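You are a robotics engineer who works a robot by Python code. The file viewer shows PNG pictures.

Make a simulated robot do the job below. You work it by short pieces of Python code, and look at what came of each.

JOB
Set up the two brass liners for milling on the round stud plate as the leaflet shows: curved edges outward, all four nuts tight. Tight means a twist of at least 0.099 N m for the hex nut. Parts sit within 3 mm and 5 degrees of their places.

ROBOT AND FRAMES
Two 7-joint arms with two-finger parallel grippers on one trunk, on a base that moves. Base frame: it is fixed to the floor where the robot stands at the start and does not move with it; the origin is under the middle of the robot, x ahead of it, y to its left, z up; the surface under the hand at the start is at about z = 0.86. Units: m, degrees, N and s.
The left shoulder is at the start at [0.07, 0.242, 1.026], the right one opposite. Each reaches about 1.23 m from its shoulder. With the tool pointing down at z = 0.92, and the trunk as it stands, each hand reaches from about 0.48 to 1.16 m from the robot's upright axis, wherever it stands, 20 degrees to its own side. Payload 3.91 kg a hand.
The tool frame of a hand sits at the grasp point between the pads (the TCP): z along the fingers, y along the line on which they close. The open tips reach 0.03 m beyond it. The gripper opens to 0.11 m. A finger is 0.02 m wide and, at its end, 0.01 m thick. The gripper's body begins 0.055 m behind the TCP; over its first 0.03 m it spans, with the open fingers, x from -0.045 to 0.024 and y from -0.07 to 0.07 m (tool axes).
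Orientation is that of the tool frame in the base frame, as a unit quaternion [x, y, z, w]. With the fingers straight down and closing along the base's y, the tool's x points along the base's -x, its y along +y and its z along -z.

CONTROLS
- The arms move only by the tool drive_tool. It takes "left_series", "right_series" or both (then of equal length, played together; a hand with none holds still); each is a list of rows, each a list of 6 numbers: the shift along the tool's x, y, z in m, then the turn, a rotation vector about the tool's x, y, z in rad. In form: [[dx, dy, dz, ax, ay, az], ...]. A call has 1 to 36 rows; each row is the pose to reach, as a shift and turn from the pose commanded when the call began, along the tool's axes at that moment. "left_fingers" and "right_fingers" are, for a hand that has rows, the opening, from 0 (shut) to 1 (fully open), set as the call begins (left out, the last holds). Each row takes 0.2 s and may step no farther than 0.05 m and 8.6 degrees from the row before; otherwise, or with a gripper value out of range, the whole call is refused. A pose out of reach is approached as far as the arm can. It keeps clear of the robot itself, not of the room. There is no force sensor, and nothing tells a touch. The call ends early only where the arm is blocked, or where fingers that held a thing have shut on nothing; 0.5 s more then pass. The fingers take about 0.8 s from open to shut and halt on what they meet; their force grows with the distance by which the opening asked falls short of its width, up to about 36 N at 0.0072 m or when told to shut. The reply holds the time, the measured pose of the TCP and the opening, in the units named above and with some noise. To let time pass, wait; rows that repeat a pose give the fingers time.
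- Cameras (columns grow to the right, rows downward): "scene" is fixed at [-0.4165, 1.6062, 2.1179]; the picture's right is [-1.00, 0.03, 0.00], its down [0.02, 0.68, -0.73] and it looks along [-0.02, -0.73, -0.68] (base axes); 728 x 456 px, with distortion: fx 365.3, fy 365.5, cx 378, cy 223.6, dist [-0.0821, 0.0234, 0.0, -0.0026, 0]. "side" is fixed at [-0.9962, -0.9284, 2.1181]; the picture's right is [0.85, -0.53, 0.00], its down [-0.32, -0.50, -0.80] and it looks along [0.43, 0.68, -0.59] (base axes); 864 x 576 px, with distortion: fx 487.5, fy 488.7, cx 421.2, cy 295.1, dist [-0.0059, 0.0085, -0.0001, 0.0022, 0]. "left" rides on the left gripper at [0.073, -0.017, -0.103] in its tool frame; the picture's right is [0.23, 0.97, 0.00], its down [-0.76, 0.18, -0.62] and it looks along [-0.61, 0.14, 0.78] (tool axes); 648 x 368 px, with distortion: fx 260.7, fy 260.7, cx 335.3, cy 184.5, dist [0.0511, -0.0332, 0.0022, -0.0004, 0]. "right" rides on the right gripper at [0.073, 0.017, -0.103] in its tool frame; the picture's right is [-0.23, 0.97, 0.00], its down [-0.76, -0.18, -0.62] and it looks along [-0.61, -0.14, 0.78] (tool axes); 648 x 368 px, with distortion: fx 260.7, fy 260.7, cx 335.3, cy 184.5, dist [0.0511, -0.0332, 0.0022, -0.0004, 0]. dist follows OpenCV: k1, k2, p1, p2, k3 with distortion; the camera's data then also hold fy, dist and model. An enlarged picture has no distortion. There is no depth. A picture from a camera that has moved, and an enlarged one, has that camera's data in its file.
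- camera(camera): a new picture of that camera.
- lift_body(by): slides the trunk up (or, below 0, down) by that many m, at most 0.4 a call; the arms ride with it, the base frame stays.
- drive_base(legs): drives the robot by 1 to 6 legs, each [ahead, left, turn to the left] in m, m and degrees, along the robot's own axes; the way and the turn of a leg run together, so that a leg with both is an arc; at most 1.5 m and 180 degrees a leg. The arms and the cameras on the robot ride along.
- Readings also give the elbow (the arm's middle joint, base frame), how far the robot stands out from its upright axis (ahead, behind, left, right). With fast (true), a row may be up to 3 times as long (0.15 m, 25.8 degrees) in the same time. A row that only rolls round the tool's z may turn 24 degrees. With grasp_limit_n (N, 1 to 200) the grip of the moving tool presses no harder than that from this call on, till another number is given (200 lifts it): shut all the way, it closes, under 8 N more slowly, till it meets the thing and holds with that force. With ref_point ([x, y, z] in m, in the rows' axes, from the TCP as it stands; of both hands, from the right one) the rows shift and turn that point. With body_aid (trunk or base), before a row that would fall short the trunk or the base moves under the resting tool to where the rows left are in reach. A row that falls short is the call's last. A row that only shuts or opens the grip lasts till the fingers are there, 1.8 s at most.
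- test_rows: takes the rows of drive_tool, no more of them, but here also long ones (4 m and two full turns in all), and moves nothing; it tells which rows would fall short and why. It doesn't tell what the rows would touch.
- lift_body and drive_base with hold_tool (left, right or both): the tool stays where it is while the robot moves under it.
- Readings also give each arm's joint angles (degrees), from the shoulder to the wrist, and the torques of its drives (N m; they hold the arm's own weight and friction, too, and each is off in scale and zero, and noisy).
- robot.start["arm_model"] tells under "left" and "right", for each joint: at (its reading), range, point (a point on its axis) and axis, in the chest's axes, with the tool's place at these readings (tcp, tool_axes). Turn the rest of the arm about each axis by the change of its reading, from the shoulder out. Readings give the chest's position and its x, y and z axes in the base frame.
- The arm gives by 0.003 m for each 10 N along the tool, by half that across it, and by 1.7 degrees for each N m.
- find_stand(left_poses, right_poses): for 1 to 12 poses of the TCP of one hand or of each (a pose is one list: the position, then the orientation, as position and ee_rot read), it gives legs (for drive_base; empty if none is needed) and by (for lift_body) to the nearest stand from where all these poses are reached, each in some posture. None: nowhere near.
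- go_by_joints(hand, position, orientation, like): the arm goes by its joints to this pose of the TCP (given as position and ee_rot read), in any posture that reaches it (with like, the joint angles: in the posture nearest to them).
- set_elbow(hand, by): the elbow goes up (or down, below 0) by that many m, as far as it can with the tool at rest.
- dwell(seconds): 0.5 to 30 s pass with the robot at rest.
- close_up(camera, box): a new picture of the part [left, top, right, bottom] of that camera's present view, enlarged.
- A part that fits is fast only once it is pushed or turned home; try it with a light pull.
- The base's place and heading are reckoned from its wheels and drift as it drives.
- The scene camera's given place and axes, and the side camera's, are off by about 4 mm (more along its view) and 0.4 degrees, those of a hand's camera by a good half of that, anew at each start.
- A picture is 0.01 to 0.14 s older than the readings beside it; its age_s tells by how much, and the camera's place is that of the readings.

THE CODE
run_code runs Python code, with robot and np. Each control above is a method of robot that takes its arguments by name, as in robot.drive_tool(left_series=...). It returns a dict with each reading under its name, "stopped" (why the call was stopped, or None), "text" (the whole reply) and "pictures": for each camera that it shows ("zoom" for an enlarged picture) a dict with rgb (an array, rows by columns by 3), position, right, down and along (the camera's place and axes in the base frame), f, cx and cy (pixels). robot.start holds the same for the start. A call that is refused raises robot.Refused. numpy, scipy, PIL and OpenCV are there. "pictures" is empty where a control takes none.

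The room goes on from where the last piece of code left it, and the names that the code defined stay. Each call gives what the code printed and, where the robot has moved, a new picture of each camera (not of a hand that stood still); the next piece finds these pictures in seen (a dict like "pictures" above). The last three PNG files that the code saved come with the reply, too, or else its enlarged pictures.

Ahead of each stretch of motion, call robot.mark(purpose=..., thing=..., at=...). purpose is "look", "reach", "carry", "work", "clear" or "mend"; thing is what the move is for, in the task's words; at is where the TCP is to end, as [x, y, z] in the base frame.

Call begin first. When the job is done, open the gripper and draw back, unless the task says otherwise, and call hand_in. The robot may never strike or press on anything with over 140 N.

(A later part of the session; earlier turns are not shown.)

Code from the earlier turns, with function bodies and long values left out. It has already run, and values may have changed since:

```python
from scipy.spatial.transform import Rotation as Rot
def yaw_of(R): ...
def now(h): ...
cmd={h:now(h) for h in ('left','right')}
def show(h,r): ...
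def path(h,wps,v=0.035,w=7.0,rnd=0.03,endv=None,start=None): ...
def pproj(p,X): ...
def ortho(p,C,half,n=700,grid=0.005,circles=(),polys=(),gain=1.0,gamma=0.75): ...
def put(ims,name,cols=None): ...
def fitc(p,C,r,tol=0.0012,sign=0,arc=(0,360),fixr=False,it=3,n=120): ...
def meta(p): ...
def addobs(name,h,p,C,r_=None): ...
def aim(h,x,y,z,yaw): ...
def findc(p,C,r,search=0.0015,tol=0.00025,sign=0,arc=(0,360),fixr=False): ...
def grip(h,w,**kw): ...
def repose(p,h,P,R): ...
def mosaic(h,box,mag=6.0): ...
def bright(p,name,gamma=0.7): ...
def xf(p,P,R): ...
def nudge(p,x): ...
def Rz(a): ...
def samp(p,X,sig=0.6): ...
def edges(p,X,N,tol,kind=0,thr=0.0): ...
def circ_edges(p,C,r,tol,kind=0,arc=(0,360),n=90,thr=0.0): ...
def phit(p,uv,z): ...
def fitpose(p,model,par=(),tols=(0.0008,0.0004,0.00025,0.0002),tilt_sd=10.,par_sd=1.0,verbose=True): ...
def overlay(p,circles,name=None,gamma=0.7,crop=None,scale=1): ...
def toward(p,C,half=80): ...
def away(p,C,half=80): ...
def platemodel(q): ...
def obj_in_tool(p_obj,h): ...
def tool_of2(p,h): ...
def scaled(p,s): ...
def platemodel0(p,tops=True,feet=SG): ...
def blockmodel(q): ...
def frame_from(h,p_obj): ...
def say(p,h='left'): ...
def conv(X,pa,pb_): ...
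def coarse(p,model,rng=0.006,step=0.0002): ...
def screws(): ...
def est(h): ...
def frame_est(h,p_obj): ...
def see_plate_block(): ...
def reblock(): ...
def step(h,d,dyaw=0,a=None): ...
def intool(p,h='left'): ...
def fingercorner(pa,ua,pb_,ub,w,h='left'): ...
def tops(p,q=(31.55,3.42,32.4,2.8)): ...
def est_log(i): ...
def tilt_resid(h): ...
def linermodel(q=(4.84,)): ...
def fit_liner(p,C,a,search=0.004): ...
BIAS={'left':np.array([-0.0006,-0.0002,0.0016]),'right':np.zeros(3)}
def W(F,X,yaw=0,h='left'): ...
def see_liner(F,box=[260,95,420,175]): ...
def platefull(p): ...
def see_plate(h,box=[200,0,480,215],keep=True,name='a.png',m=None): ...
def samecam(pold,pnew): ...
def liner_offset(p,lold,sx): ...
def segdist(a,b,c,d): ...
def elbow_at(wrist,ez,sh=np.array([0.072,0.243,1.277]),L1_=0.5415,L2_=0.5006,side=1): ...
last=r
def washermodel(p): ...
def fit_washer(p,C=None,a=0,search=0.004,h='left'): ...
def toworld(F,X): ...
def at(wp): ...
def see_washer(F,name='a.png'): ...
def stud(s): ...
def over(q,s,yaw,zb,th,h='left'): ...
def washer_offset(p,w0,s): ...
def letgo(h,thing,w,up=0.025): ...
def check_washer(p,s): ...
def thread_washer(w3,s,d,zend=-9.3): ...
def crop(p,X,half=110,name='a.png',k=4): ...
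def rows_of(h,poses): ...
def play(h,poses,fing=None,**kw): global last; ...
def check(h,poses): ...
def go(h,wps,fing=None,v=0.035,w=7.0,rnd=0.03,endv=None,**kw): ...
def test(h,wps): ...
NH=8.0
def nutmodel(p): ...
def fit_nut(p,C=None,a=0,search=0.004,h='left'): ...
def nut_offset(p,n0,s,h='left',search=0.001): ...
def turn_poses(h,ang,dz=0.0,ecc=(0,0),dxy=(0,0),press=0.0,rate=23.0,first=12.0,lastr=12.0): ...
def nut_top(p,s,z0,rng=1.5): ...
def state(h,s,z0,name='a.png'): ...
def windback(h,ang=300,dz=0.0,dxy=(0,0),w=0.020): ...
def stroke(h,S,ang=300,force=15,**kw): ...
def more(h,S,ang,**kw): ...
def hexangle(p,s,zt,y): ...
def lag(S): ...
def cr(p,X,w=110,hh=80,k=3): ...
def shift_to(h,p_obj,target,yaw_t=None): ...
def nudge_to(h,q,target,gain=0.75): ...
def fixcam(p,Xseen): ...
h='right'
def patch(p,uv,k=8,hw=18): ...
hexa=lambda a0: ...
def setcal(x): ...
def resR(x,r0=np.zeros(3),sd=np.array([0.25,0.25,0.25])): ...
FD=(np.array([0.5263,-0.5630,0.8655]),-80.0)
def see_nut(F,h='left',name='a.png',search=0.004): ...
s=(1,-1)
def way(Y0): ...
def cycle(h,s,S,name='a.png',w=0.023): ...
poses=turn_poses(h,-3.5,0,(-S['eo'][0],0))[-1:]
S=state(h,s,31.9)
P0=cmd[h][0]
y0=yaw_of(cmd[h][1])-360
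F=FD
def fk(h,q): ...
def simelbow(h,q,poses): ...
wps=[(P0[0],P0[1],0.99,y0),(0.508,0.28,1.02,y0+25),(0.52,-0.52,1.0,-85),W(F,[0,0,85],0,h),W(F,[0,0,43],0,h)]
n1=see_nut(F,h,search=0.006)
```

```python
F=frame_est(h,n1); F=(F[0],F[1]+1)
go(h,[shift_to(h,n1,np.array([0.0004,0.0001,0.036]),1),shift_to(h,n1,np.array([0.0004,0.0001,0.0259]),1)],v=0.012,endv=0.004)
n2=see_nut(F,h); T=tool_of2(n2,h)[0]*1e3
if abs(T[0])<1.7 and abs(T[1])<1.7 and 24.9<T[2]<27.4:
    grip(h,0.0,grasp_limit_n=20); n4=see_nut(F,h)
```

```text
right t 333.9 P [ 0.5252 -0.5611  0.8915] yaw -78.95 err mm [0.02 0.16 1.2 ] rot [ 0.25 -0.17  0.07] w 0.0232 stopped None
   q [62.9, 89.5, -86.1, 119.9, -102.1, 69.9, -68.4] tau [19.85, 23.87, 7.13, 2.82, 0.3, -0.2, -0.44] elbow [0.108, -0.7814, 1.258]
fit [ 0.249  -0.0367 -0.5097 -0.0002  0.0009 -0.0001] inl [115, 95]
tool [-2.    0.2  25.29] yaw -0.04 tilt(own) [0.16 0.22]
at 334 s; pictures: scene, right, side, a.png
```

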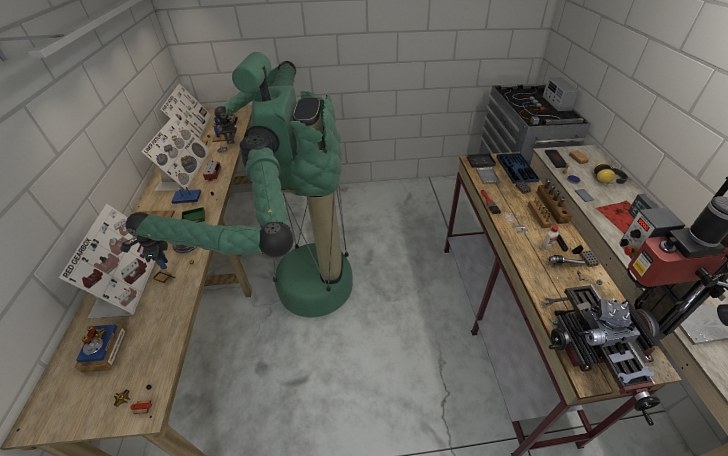

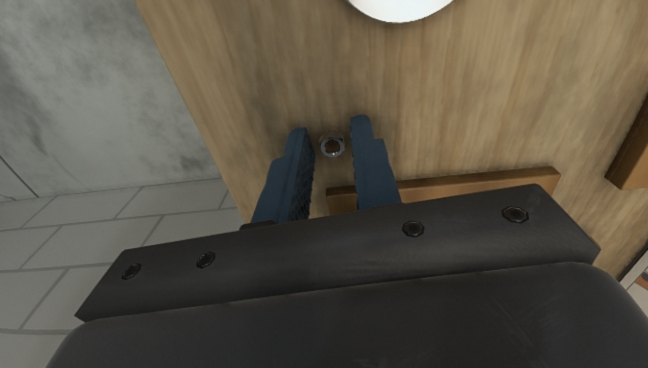

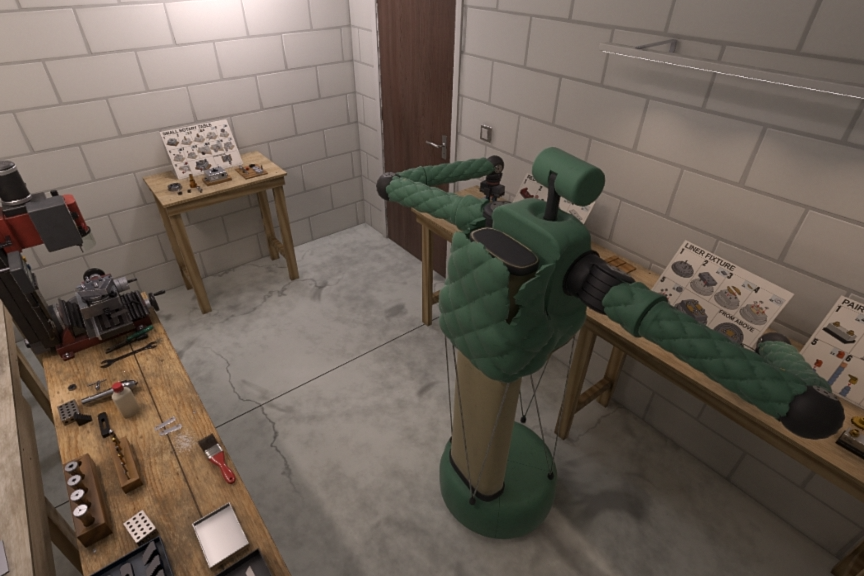

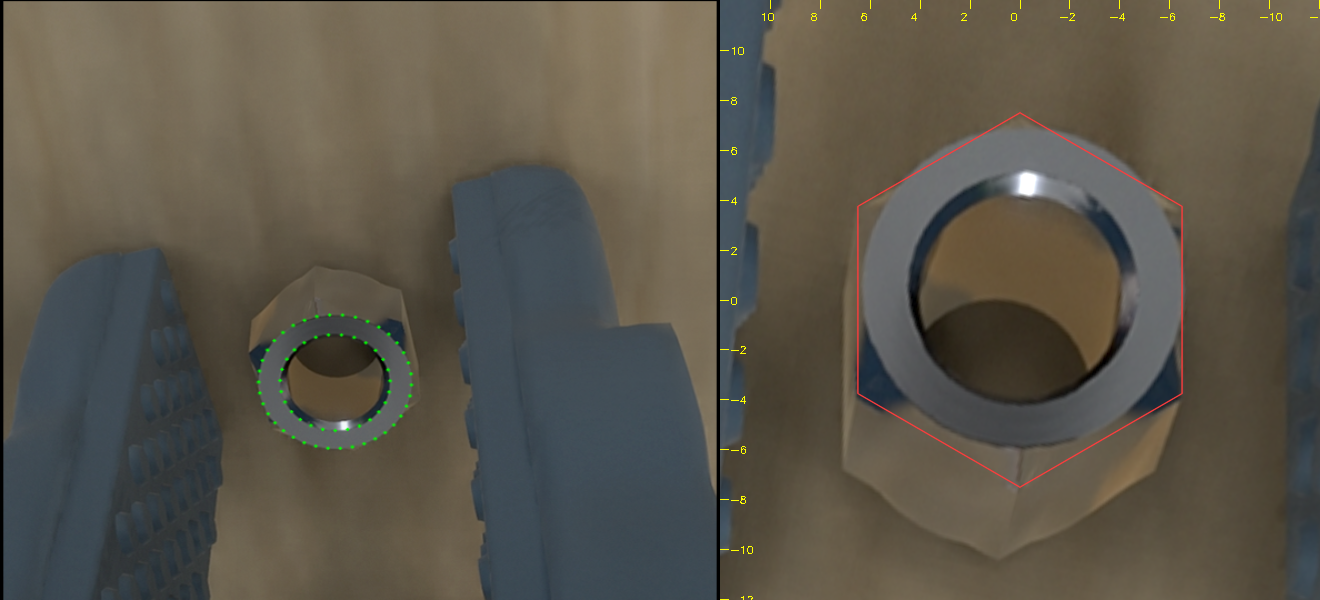

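```python
r=grip(h,0.0,grasp_limit_n=20); n4=see_nut(F,h,'b.png')
assert 0.0118<r['right_width']<0.0132
s=(-1,-1); P0=cmd[h][0]; y0=yaw_of(cmd[h][1]); Y0=87
BIAS['right']=np.array([0.0010,-0.0008,0.0042])
o1=over(n4,s,Y0,30,NH,h); o2=over(n4,s,Y0,4,NH,h)
wps=[(P0[0],P0[1],0.945,y0),(0.52,-0.49,1.0,y0+12),(o1[0]+0.003,o1[1]-0.03,1.0,o1[3]-7),o1,o2]
poses=path(h,wps,0.043,8,0.035); E_=simelbow(h,last['right_joint angles'],poses); print(len(poses),E_[:,2].min(),E_[-1]); print(test(h,wps))
assert E_[:,2].min()>1.1
robot.mark(purpose='carry',thing='fourth hex nut',at=at(np.array(over(n4,s,Y0,-2.3,NH,h)[:3])+BIAS[h]))
go(h,wps,v=0.043,w=8.0,rnd=0.035)
p=see_plate(h,box=[190,0,470,215]); d=nut_offset(p,n4,s,h)
```

```text
right t 334.9 P [ 0.5255 -0.561   0.8913] yaw -78.95 err mm [0.3  0.25 1.05] rot [ 0.3  -0.05  0.07] w 0.0124 stopped None
   q [62.9, 89.5, -86.0, 119.9, -102.0, 70.1, -68.5] tau [19.37, 23.21, 7.17, 4.57, 0.25, -0.06, -0.28] elbow [0.108, -0.7814, 1.258]
fit [ 0.0698 -0.0295 -0.1755  0.0003  0.0004  0.0002] inl [71, 87]
tool [-1.5   0.12 26.14] yaw -0.04 tilt(own) [-0.01  0.31]
27 1.1497413418913056 [   0.5807   -0.1389    1.1497   89.3952 -165.9758]
every row is in reach
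right t 341.3 P [0.4747 0.3478 0.9476] yaw 92.07 err mm [ 1.21 -2.04  1.91] rot [ 0.27  0.29 -0.39] w 0.0124 stopped None
   q [79.9, -6.7, -96.3, 101.1, -101.2, 86.4, -163.4] tau [50.34, -4.87, 8.14, 3.91, 0.29, 0.06, -0.41] elbow [0.5914, -0.1417, 1.179]
fit [-0.3142 -0.3986  1.4023  0.1472 -0.1519  0.2348] inl [60, 139, 0, 51, 16, 48, 5, 3, 32, 27, 2, 1, 3, 10]
tool [-16.59 -23.99  69.87] yaw 86.86 tilt(own) [ 0.12 -0.42]
offset [0.5639 0.2676 3.6934] slip in hand [-0.0209  0.007 ] tilt [0.1705 0.1412] refit [0.6393 0.4556 3.3557]
at 341 s; pictures: scene, right, side, b.png, a.png
```

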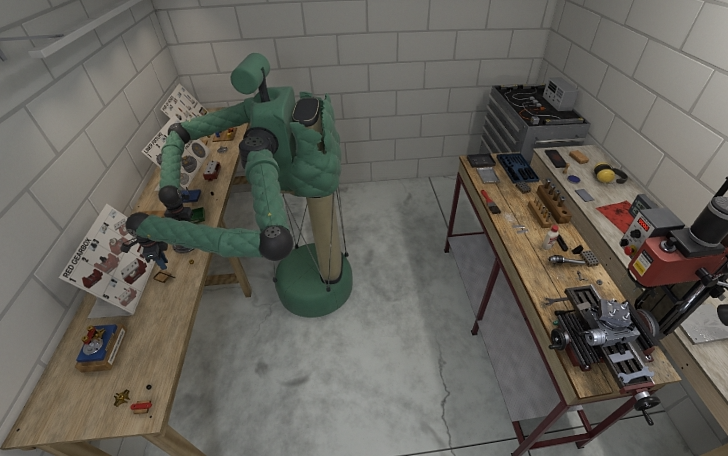

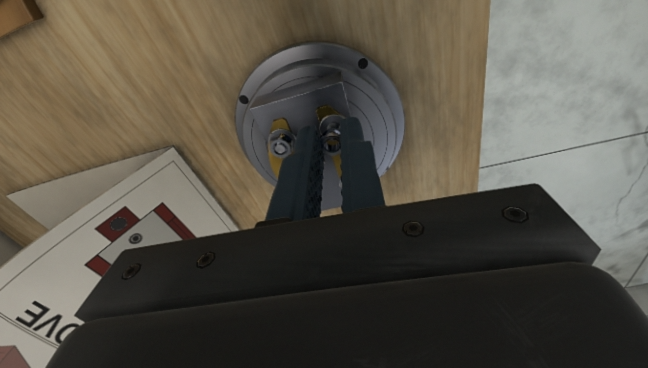

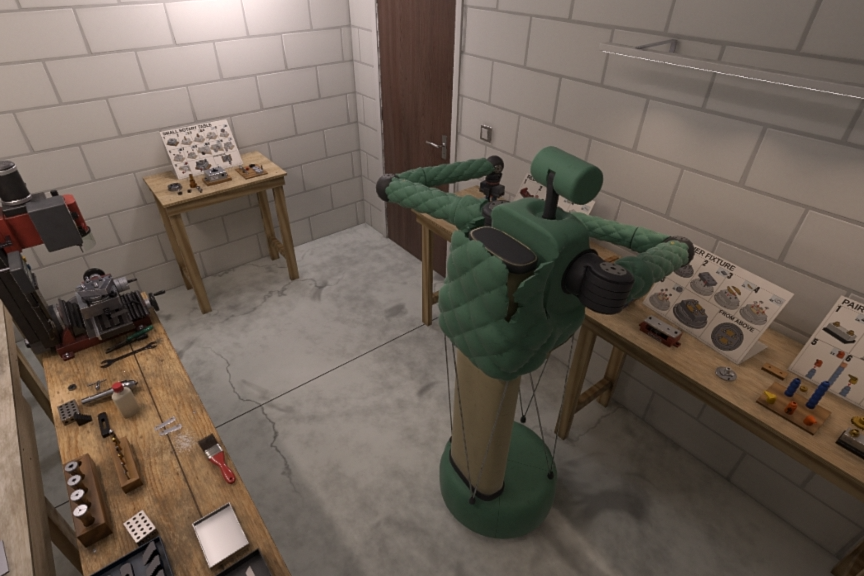

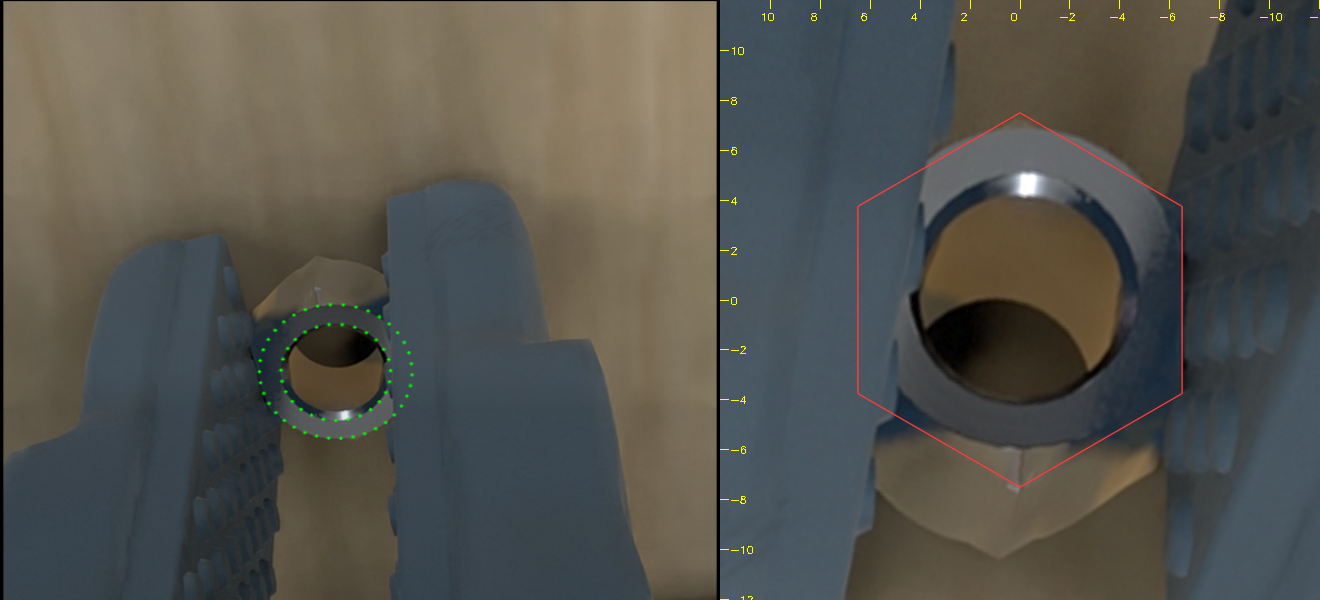

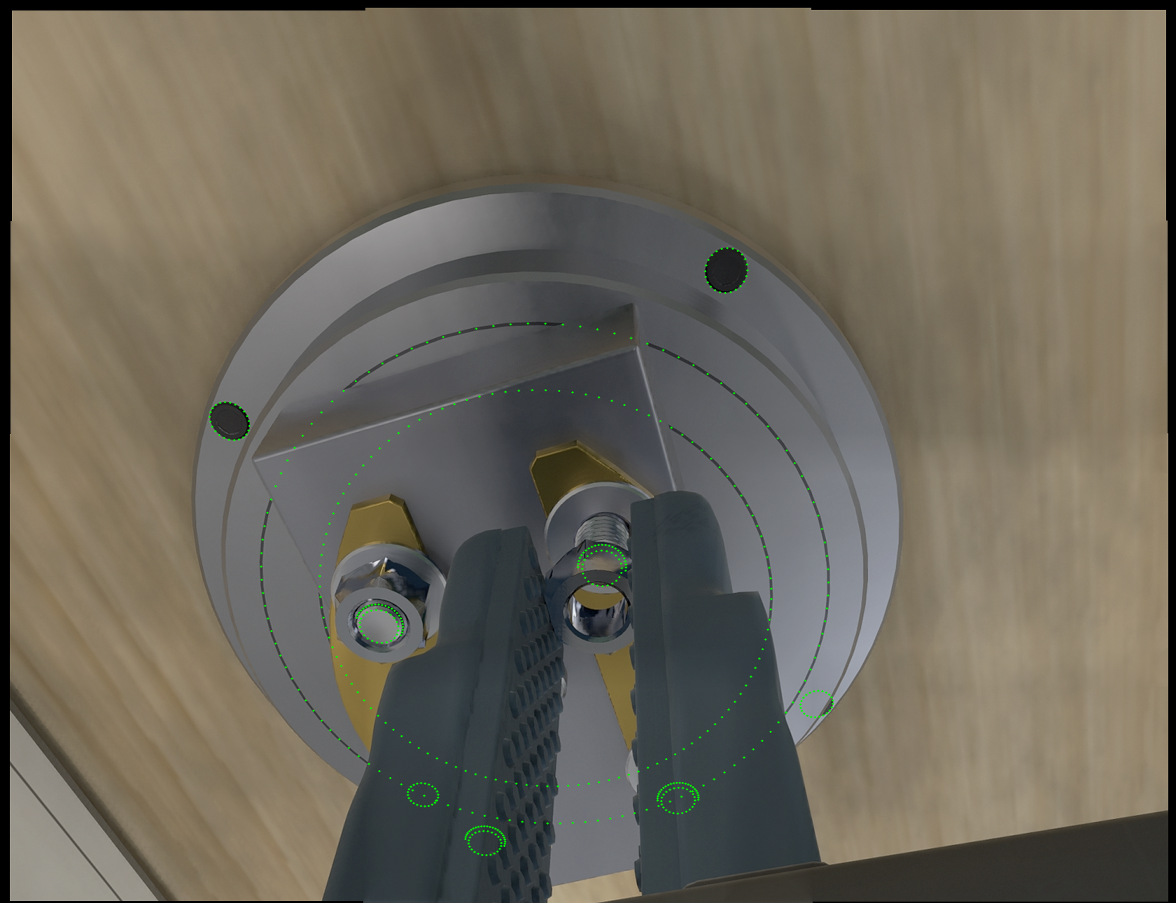

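```python
go(h,[step(h,[-0.6,-0.15,-3.3])],v=0.003,endv=0.002)
p=see_plate(h,name=None); d=nut_offset(p,n4,s,h)
if np.hypot(d[0],d[1]+0.1)<0.7:
    w1=step(h,[-0.6*d[0],-0.5*(d[1]+0.1),-(d[2]+0.8)]); w2=step(h,[-0.6*d[0],-0.5*(d[1]+0.1),-(d[2]+2.6)])
    play(h,[(np.array(w[:3]),cmd[h][1]) for w in (w1,w2)])
    p=see_plate(h,name=None); d=nut_offset(p,n4,s,h); print(nut_top(p,s,38.2))
_=crop(p,stud(s))
```

```text
right t 341.9 P [0.475 0.349 0.947] yaw 92.76 err mm [ 2.11 -0.7   4.59] rot [0.25 0.29 0.29] w 0.0124 stopped None
   q [79.8, -6.7, -96.5, 101.0, -101.2, 86.3, -163.9] tau [50.08, -4.65, 9.83, 4.05, 0.01, -0.06, -0.19] elbow [0.5946, -0.1456, 1.1776]
fit [-0.3653 -0.3375  1.1289  0.0518 -0.0354  0.1742] inl [62, 138, 0, 42, 15, 46, 4, 1, 37, 30, 1, 0, 7, 16]
tool [-17.42 -23.8   67.86] yaw 87.34 tilt(own) [ 0.23 -0.31]
offset [-0.3574  0.3958  1.6792] slip in hand [-0.0137  0.016 ] tilt [0.3015 0.0418] refit [-0.3065  0.4715  1.5284]
right t 342.8 P [0.4751 0.348  0.9446] yaw 92.67 err mm [ 1.96 -1.41  6.52] rot [0.18 0.14 0.2 ] w 0.0124 stopped None
   q [79.3, -6.7, -96.6, 100.9, -101.8, 86.5, -163.9] tau [46.92, -7.52, 6.59, 4.86, 0.64, -0.08, -0.31] elbow [0.5938, -0.1442, 1.1737]
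fit [-0.1455 -0.1444  0.6175  0.1147 -0.0731  0.2303] inl [55, 143, 0, 44, 14, 44, 1, 1, 35, 27, 2, 0, 4, 21]
tool [-17.22 -24.13  64.59] yaw 87.31 tilt(own) [ 0.04 -0.25]
offset [-0.0413  0.0273 -1.5966] slip in hand [-0.1153  0.0028] tilt [-0.0477  0.1536] refit [ 0.1076  0.4687 -2.5524]
(np.float64(38.16745259668164), np.float64(0.013987346422178392), np.float64(38.14672218175028))
at 343 s; pictures: scene, right, side, a.png
```

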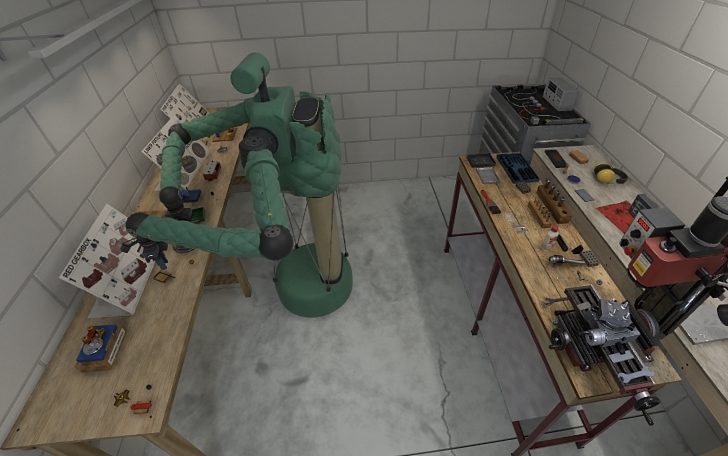

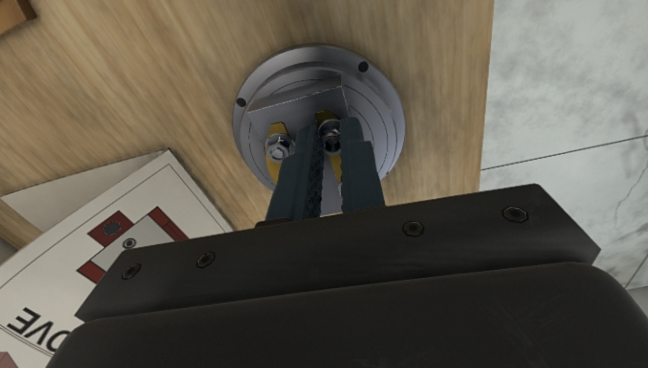

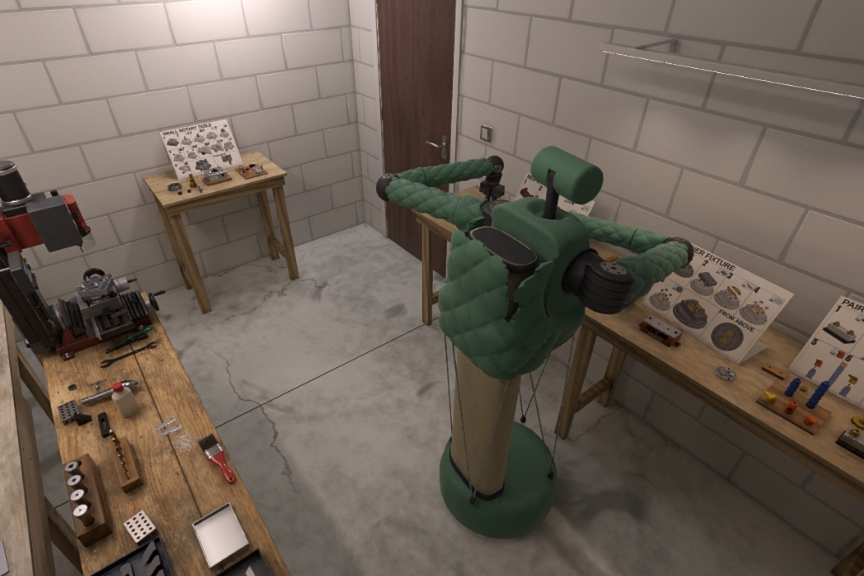

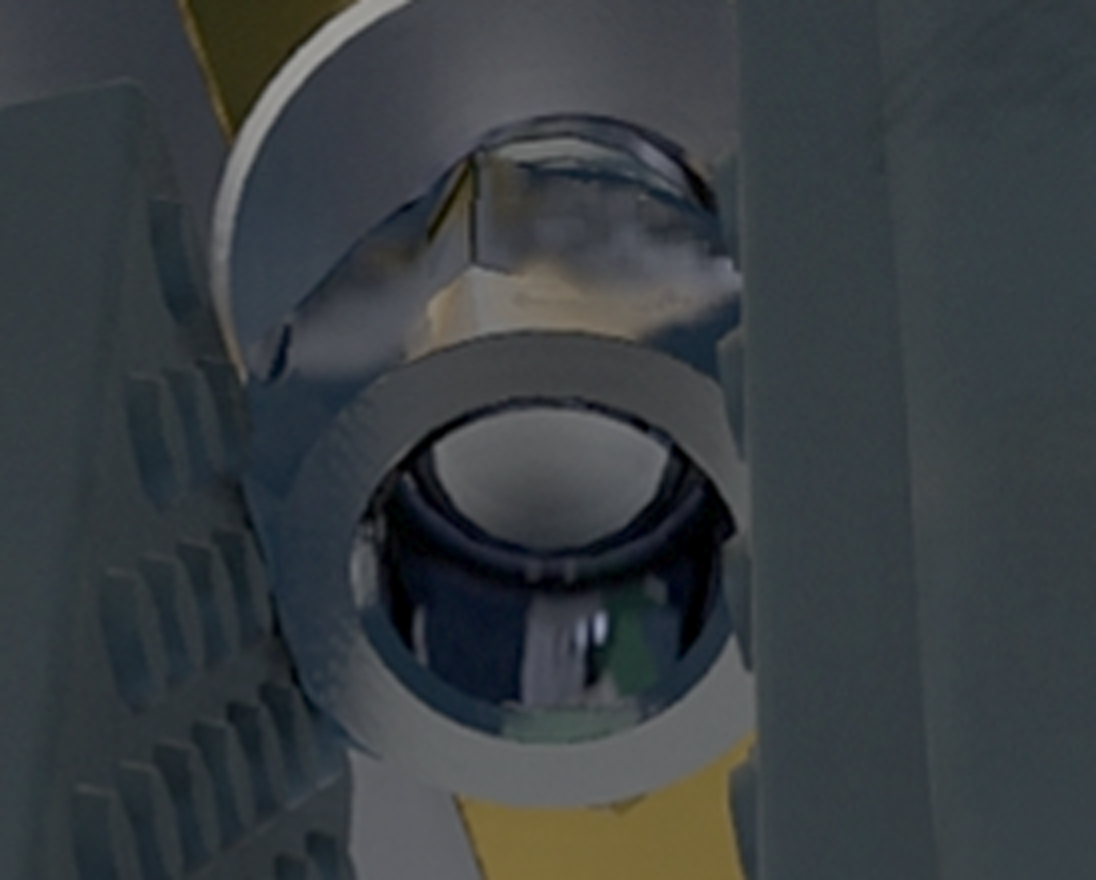

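```python
robot.mark(purpose='work',thing='fourth hex nut',at=at(cmd[h][0]-[0,0,0.001]))
poses=turn_poses(h,-308,-0.5,(1.8,0),rate=21,first=10,lastr=10); check(h,poses)
E_=simelbow(h,last['right_joint angles'],poses); print(E_[-1]); assert E_[-1,2]>1.015
r=play(h,poses,0.0,grasp_limit_n=30)
S=state(h,s,37.1); d=nut_offset(S['p'],n4,s,h)
```

```text
[  0.421   -0.0895   0.8944 121.0874 121.5985]
Traceback (most recent call last):
  File "code140", line 3, in <module>
    E_=simelbow(h,last['right_joint angles'],poses); print(E_[-1]); assert E_[-1,2]>1.015
                                                                           ^^^^^^^^^^^^^^
AssertionError
at 343 s; pictures: scene, side
```

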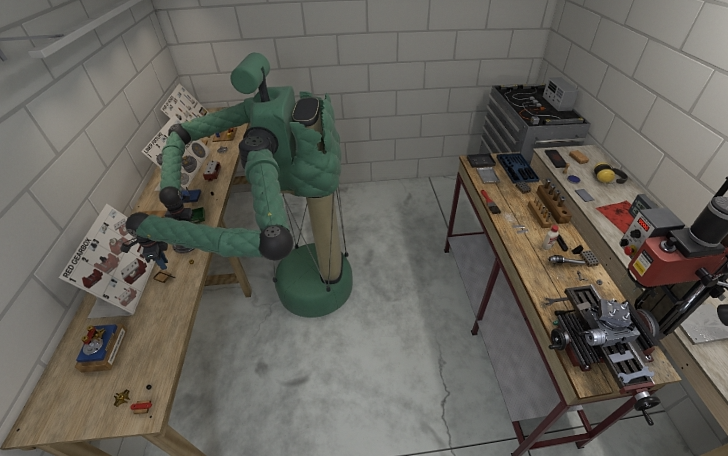

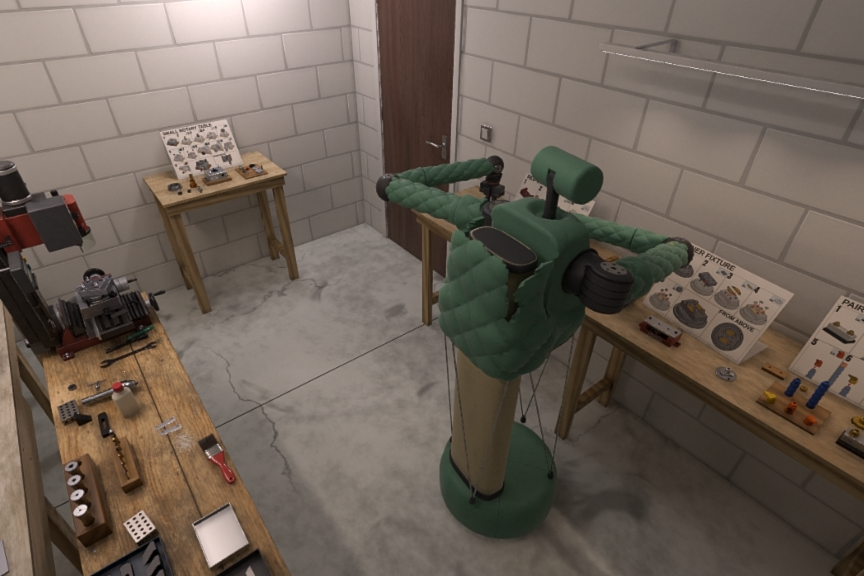

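```python
print(E_[:,2])
def posesq(q,ang):
    P,R,_,_=fk(h,q); return [(P,Rz(a)*R) for a in np.linspace(0,ang,16)[1:]]
print(simelbow(h,[81.9,-6.5,-97.8,97.7,-99.4,83.8,-165.2],posesq([81.9,-6.5,-97.8,97.7,-99.4,83.8,-165.2],-310))[-1],'real 1.0635')
print(simelbow(h,[86.0,-7.5,-101.6,97.3,-95.7,79.3,-155.0],posesq([86.0,-7.5,-101.6,97.3,-95.7,79.3,-155.0],-300))[-1],'real 1.071')
```

```text
[1.1654 1.153  1.1397 1.1253 1.1099 1.0934 1.0758 1.057  1.0372 1.0164 0.9946 0.9721 0.9492 0.9265 0.9045 0.8944]
[  0.4983  -0.1205   0.9704 111.9725 132.6798] real 1.0635
[  0.5672  -0.142    1.0908  96.6256 140.8046] real 1.071
at 343 s; pictures: none, as the robot has not moved
```

```python
r=play(h,turn_poses(h,-180,-0.3,(1.8,0),rate=21,first=10,lastr=12),0.0,grasp_limit_n=30)
done_=180
while done_<308:
    rest=308-done_; E_=simelbow(h,last['right_joint angles'],posesq(last['right_joint angles'],-rest)); ok=(E_[:,2]>1.012).sum()/15*rest
    print('elbow',last['right_elbow'][2],'safe by model',ok)
    if ok<min(rest,25)-1e-6: break
    r=play(h,turn_poses(h,-ok,-0.5*ok/308,(1.8,0),rate=21,first=12,lastr=10)); done_+=ok
print(done_)
S=state(h,s,38.17-done_*1.25/360); d=nut_offset(S['p'],n4,s,h)
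```

```text
right t 345.3 P [0.4754 0.3532 0.9439] yaw -87.43 err mm [2.43 0.12 6.14] rot [-0.13 -0.2   0.1 ] w 0.0123 stopped None
   q [68.6, -6.8, -88.2, 100.4, -110.7, 97.6, 12.9] tau [44.67, -13.75, 7.28, 5.92, 0.21, -0.98, -0.35] elbow [0.5668, -0.1416, 1.0831]
elbow 1.0831 safe by model 68.26666666666667
right t 346.8 P [0.4768 0.3502 0.9421] yaw -155.99 err mm [ 2.07 -1.8   4.44] rot [-0.02 -0.22 -0.19] w 0.0123 stopped None
   q [67.2, -6.7, -87.0, 100.5, -112.2, 99.2, 80.8] tau [44.36, -17.99, 7.02, 8.27, 0.52, -0.91, -0.34] elbow [0.5618, -0.1439, 1.0721]
elbow 1.0721 safe by model 59.73333333333335
right t 347.9 P [0.4763 0.3493 0.9426] yaw 144.25 err mm [ 1.79 -0.9   4.98] rot [-0.07 -0.31 -0.21] w 0.0123 stopped None
   q [66.8, -6.5, -86.8, 100.8, -112.6, 99.5, 140.4] tau [45.29, -15.96, 6.75, 7.17, 0.67, -0.66, -0.5] elbow [0.5622, -0.1425, 1.0674]
308.0
fit [-0.2232 -0.1278  0.401   0.0797  0.0263  0.393 ] inl [68, 131, 13, 43, 4, 40, 22, 24, 27, 34, 0, 0, 8, 23]
tool [-16.01 -23.5   63.39] yaw 139.12 tilt(own) [-0.21  0.22]
nut top 37.12 (side 0.00, by size 36.87) tool over top 26.27 axis off plate [ 1.1456 -1.1621] own [-1.6268  0.129 ]
offset [-0.024   0.0252 -2.8043] slip in hand [-0.0956 -0.0089] tilt [-0.1229  0.1956] refit [-0.1906  0.2867 -3.4606]
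at 348 s; pictures: scene, right, side, a.png
```

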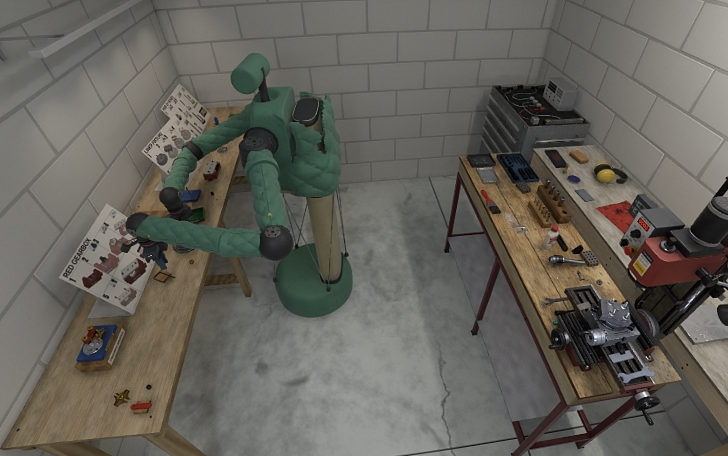

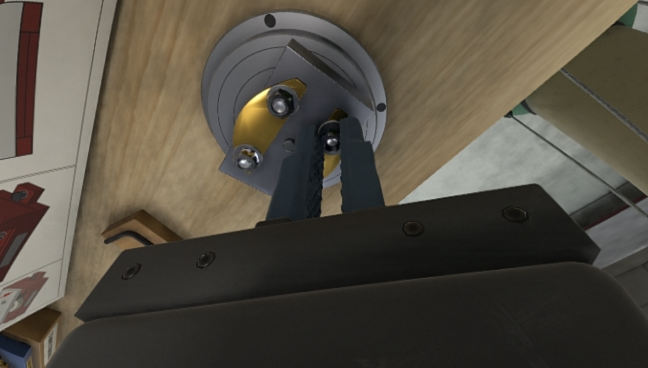

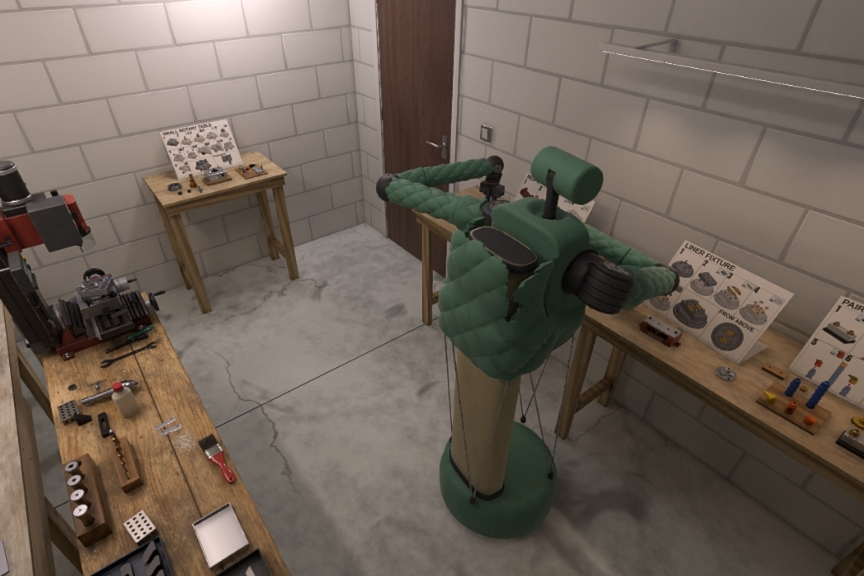

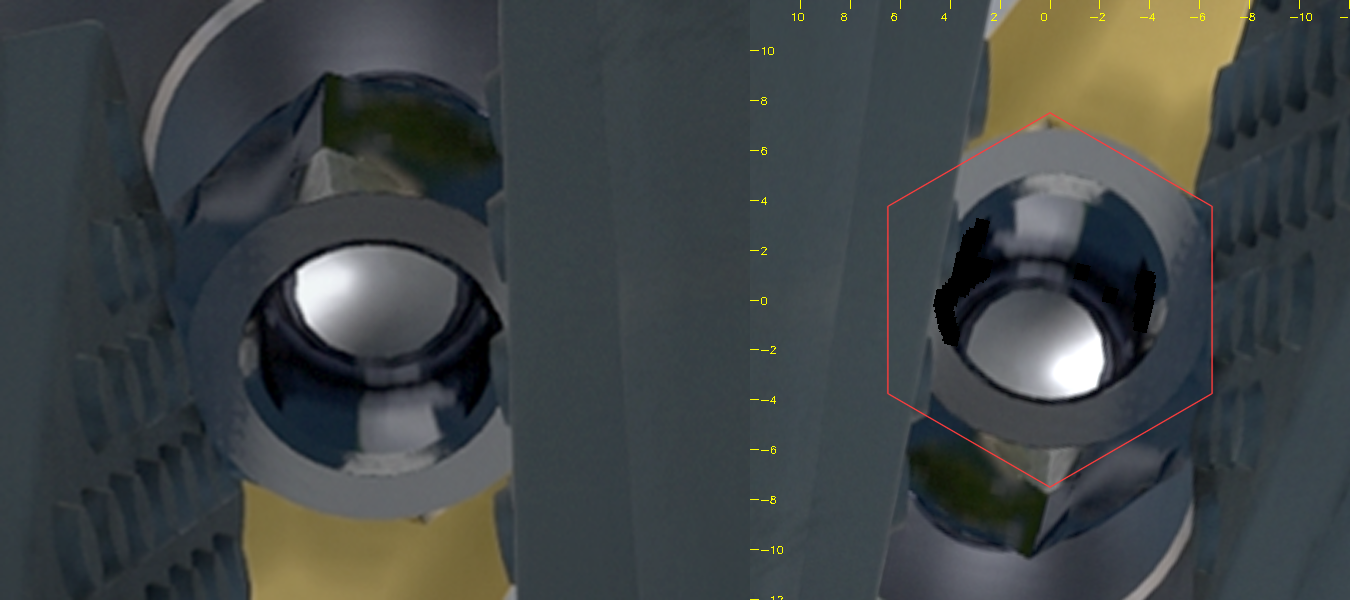

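```python
r=windback(h,300,1.2,(-0.9,0.6),w=0.022); S=state(h,s,S['z']); l=lag(S)
for i in range(4):
    assert abs(l)<8 and abs(S['eo'][1])<1.7 and abs(S['eo'][0])<2.5 and 24.6<S['over']<27.9 and last[h+'_elbow'][2]>1.18
    S=cycle(h,s,S,w=0.0215); l=lag(S)
```

```text
right t 351.9 P [0.4739 0.3511 0.9412] yaw 84.92 err mm [0.33 0.42 2.41] rot [-0.09  0.26  0.45] w 0.0223 stopped None
   q [86.9, -8.3, -102.6, 100.6, -95.6, 78.4, -154.9] tau [49.14, -1.65, 8.53, 1.33, 0.38, -0.01, -0.32] elbow [0.5989, -0.1285, 1.2422]
fit [-0.2382 -0.5188  1.038   0.1116 -0.1007  0.0175] inl [40, 124, 6, 47, 21, 47, 14, 16, 22, 12, 8, 8, 9, 22]
tool [-18.08 -21.64  63.35] yaw 79.38 tilt(own) [ 0.17 -0.03]
nut top 37.08 (side 0.02, by size 37.23) tool over top 26.27 axis off plate [-1.1603  0.7178] own [0.4916 1.2727]
lag -0.25 nut angle mod 60: 19.1
right t 355.7 P [0.4743 0.3514 0.9404] yaw 144.48 err mm [0.51 0.98 2.66] rot [0.27 0.26 0.01] w 0.0126 stopped None
   q [67.4, -6.4, -87.4, 100.7, -111.6, 98.3, 140.5] tau [47.94, -7.49, 8.31, 6.32, 0.13, 0.99, -0.51] elbow [0.5604, -0.1474, 1.0751]
fit [ 0.0055 -0.453   1.0638  0.0123 -0.0371  0.2358] inl [64, 132, 10, 37, 12, 43, 22, 23, 28, 34, 2, 1, 6, 25]
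tool [-17.49 -22.19  62.28] yaw 139.24 tilt(own) [-0.14 -0.31]
nut top 36.10 (side 0.01, by size 35.73) tool over top 26.18 axis off plate [-0.5587  0.293 ] own [0.6144 0.1428]
right t 359.3 P [0.4754 0.3503 0.9422] yaw 84.73 err mm [1.31 0.09 4.33] rot [0.23 0.08 0.27] w 0.0215 stopped None
   q [87.2, -8.2, -102.9, 100.7, -95.5, 77.9, -154.8] tau [50.11, -1.66, 7.52, 3.22, 0.31, -0.16, -0.31] elbow [0.5994, -0.1309, 1.2408]
fit [-0.0589 -0.1912  0.4605  0.062  -0.0083  0.2136] inl [42, 120, 7, 51, 20, 44, 20, 17, 19, 10, 6, 0, 5, 29]
tool [-16.74 -22.63  62.95] yaw 79.32 tilt(own) [ 0.1  -0.21]
nut top 36.02 (side 0.03, by size 36.07) tool over top 26.93 axis off plate [ 0.2313 -0.1805] own [-0.1345 -0.2608]
lag 0.0 nut angle mod 60: 19.3
right t 363.6 P [0.4753 0.3496 0.9415] yaw 144.46 err mm [ 1.19 -0.68  4.72] rot [-0.01  0.01 -0.  ] w 0.0126 stopped None
   q [67.8, -6.5, -87.7, 100.6, -111.4, 98.1, 140.8] tau [44.96, -10.7, 7.17, 5.25, 0.27, 0.08, -0.35] elbow [0.5618, -0.1452, 1.0756]
fit [ 0.0027 -0.3131  0.6642  0.0127  0.0353  0.0858] inl [60, 129, 10, 35, 4, 49, 21, 19, 26, 36, 3, 0, 15, 37]
tool [-17.05 -22.45  61.96] yaw 139.03 tilt(own) [-0.03 -0.06]
nut top 35.09 (side 0.01, by size 34.69) tool over top 26.88 axis off plate [-0.0619 -0.0934] own [-0.0145  0.1111]
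right t 367.5 P [0.475  0.3508 0.939 ] yaw 84.74 err mm [1.05 0.4  2.58] rot [ 0.2  -0.12  0.28] w 0.0207 stopped None
   q [87.3, -8.3, -103.2, 100.6, -95.6, 77.6, -154.7] tau [49.82, -1.57, 9.36, 1.77, 0.24, 0.03, -0.28] elbow [0.5999, -0.1298, 1.2393]
fit [-0.2064 -0.4011  0.9438  0.0532  0.0677  0.036 ] inl [41, 124, 4, 49, 20, 44, 13, 17, 17, 7, 5, 2, 16, 35]
tool [-16.21 -22.25  60.63] yaw 79.18 tilt(own) [ 0.03 -0.22]
nut top 35.00 (side 0.01, by size 35.01) tool over top 25.63 axis off plate [0.8004 0.1968] own [ 0.3435 -0.7492]
lag 0.5 nut angle mod 60: 19.7
right t 371.6 P [0.4753 0.3487 0.9399] yaw 144.31 err mm [ 2.03 -1.62  4.55] rot [ 0.42 -0.   -0.16] w 0.0126 stopped None
   q [68.5, -6.2, -88.5, 100.9, -111.1, 96.9, 141.3] tau [46.94, -11.22, 8.0, 7.61, 0.92, 0.67, -0.42] elbow [0.5662, -0.1449, 1.0817]
fit [-0.0965  0.2351 -0.0397  0.1314  0.0073  0.1729] inl [65, 131, 11, 34, 4, 42, 23, 24, 29, 36, 0, 0, 25, 40]
tool [-17.34 -22.53  59.91] yaw 138.91 tilt(own) [-0.43 -0.27]
nut top 34.03 (side 0.01, by size 33.76) tool over top 25.87 axis off plate [-0.2997  0.0557] own [0.2625 0.155 ]
right t 375.2 P [0.4749 0.3508 0.94  ] yaw 84.45 err mm [1.43 0.68 4.07] rot [ 0.06  0.2  -0.02] w 0.0217 stopped None
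   q [87.2, -8.3, -103.1, 100.7, -95.4, 77.8, -154.5] tau [50.2, -1.63, 8.71, 3.44, 0.36, 0.15, -0.03] elbow [0.5988, -0.1307, 1.2404]
fit [-0.3576 -0.1552  0.7717  0.1236 -0.0566  0.2102] inl [41, 124, 5, 44, 20, 48, 11, 13, 22, 3, 5, 2, 23, 37]
tool [-17.71 -22.63  61.39] yaw 79.13 tilt(own) [ 0.15 -0.06]
nut top 33.98 (side 0.01, by size 33.98) tool over top 27.41 axis off plate [-0.7728 -0.2518] own [-0.393   0.7114]
lag 0.5 nut angle mod 60: 19.6
right t 379.2 P [0.4754 0.3501 0.9394] yaw 144.28 err mm [ 1.2  -0.17  4.55] rot [ 0.04 -0.14 -0.19] w 0.0127 stopped None
   q [68.7, -6.4, -88.7, 100.6, -110.8, 97.0, 141.2] tau [46.2, -10.18, 7.09, 4.49, 0.21, -0.15, -0.4] elbow [0.5689, -0.1463, 1.0871]
fit [-0.0269 -0.2437  0.8335  0.0819  0.0284  0.2399] inl [60, 127, 13, 38, 4, 36, 22, 22, 26, 36, 0, 0, 19, 36]
tool [-16.86 -22.72  60.16] yaw 138.96 tilt(own) [-0.17  0.01]
nut top 32.99 (side 0.01, by size 32.67) tool over top 27.17 axis off plate [ 0.1965 -0.3267] own [-0.3627  0.1175]
right t 382.8 P [0.4757 0.3512 0.9391] yaw 84.67 err mm [1.76 0.81 4.9 ] rot [0.24 0.15 0.2 ] w 0.0217 stopped None
   q [87.5, -8.3, -103.5, 100.5, -95.3, 77.2, -154.7] tau [49.95, -0.72, 8.59, 2.06, 0.34, -0.1, -0.04] elbow [0.597, -0.1267, 1.2468]
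fit [-0.1506 -0.372   1.0463  0.0582  0.0303  0.1015] inl [47, 122, 6, 49, 18, 43, 14, 21, 17, 4, 7, 4, 30, 38]
tool [-16.41 -22.3   60.29] yaw 79.25 tilt(own) [ 0.17 -0.28]
nut top 32.93 (side 0.01, by size 32.94) tool over top 27.36 axis off plate [0.535  0.1885] own [ 0.285  -0.4905]
lag 0.5 nut angle mod 60: 19.8
at 383 s; pictures: scene, right, side, a.png
```

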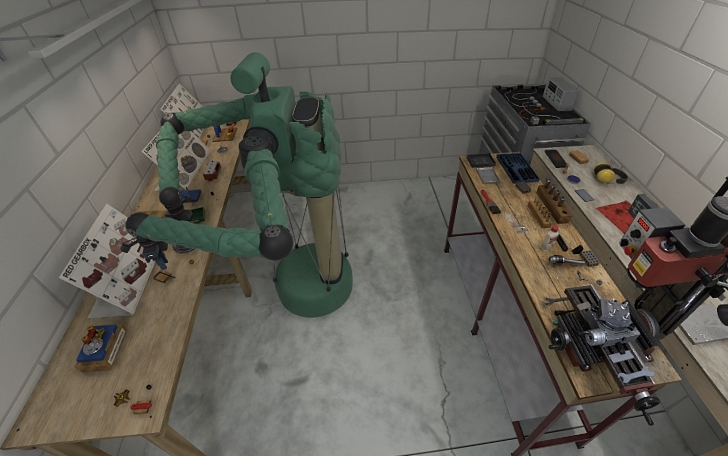

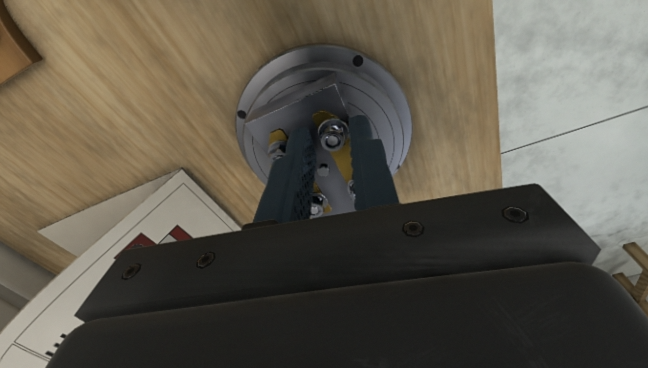

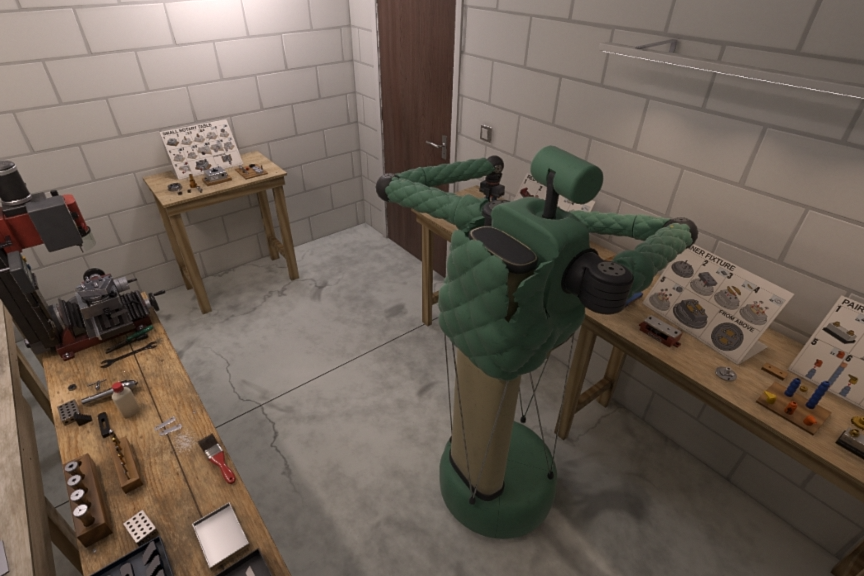

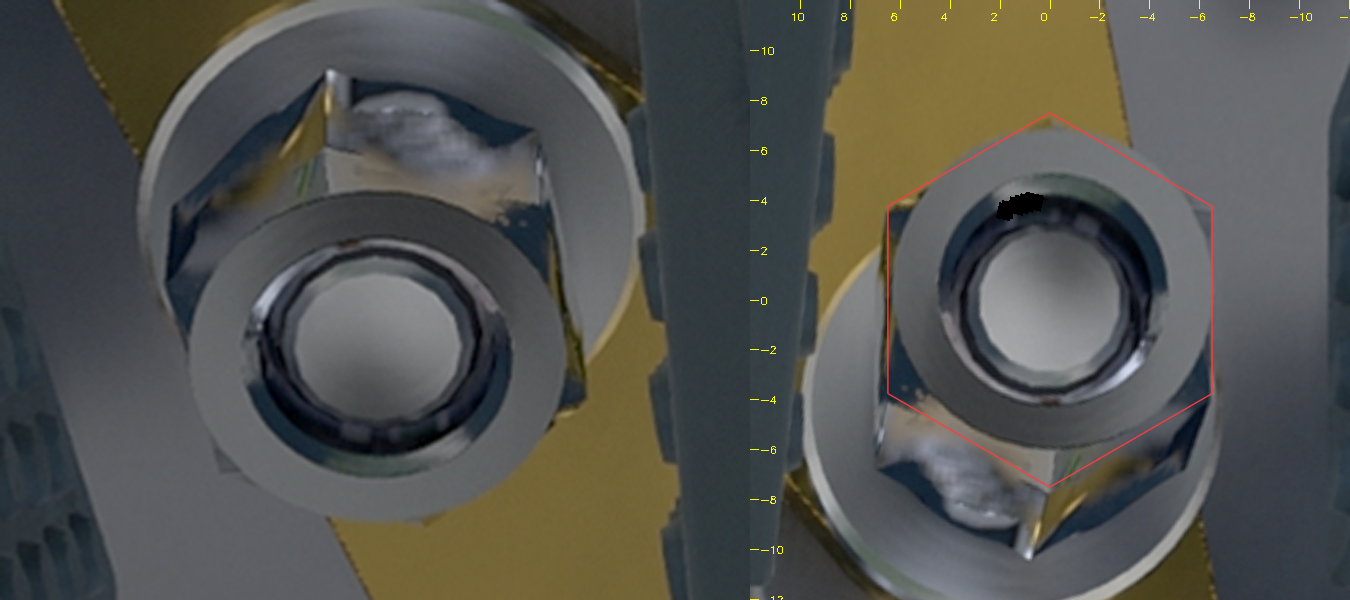

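```python
r=stroke(h,S,311,200,lastr=7); S=state(h,s,31.95); lag(S)
```

```text
right t 386.9 P [0.474  0.3511 0.9386] yaw 133.95 err mm [0.46 0.78 5.43] rot [0.11 0.11 0.49] w 0.0122 stopped None
   q [67.9, -6.4, -88.2, 100.5, -111.3, 97.6, 151.2] tau [46.05, -9.49, 7.79, 5.54, 0.37, 0.19, -0.06] elbow [0.566, -0.145, 1.0779]
fit [-0.0044 -0.161   0.4849  0.0888 -0.0162  0.1736] inl [46, 124, 2, 40, 4, 50, 23, 23, 27, 32, 5, 4, 20, 32]
tool [-17.17 -22.34  58.73] yaw 128.66 tilt(own) [-0.04 -0.19]
nut top 31.97 (side 0.02, by size 31.58) tool over top 26.77 axis off plate [-0.2108  0.0742] own [0.1896 0.1183]
lag 2.5 nut angle mod 60: 11.2
at 387 s; pictures: scene, right, side, a.png
```

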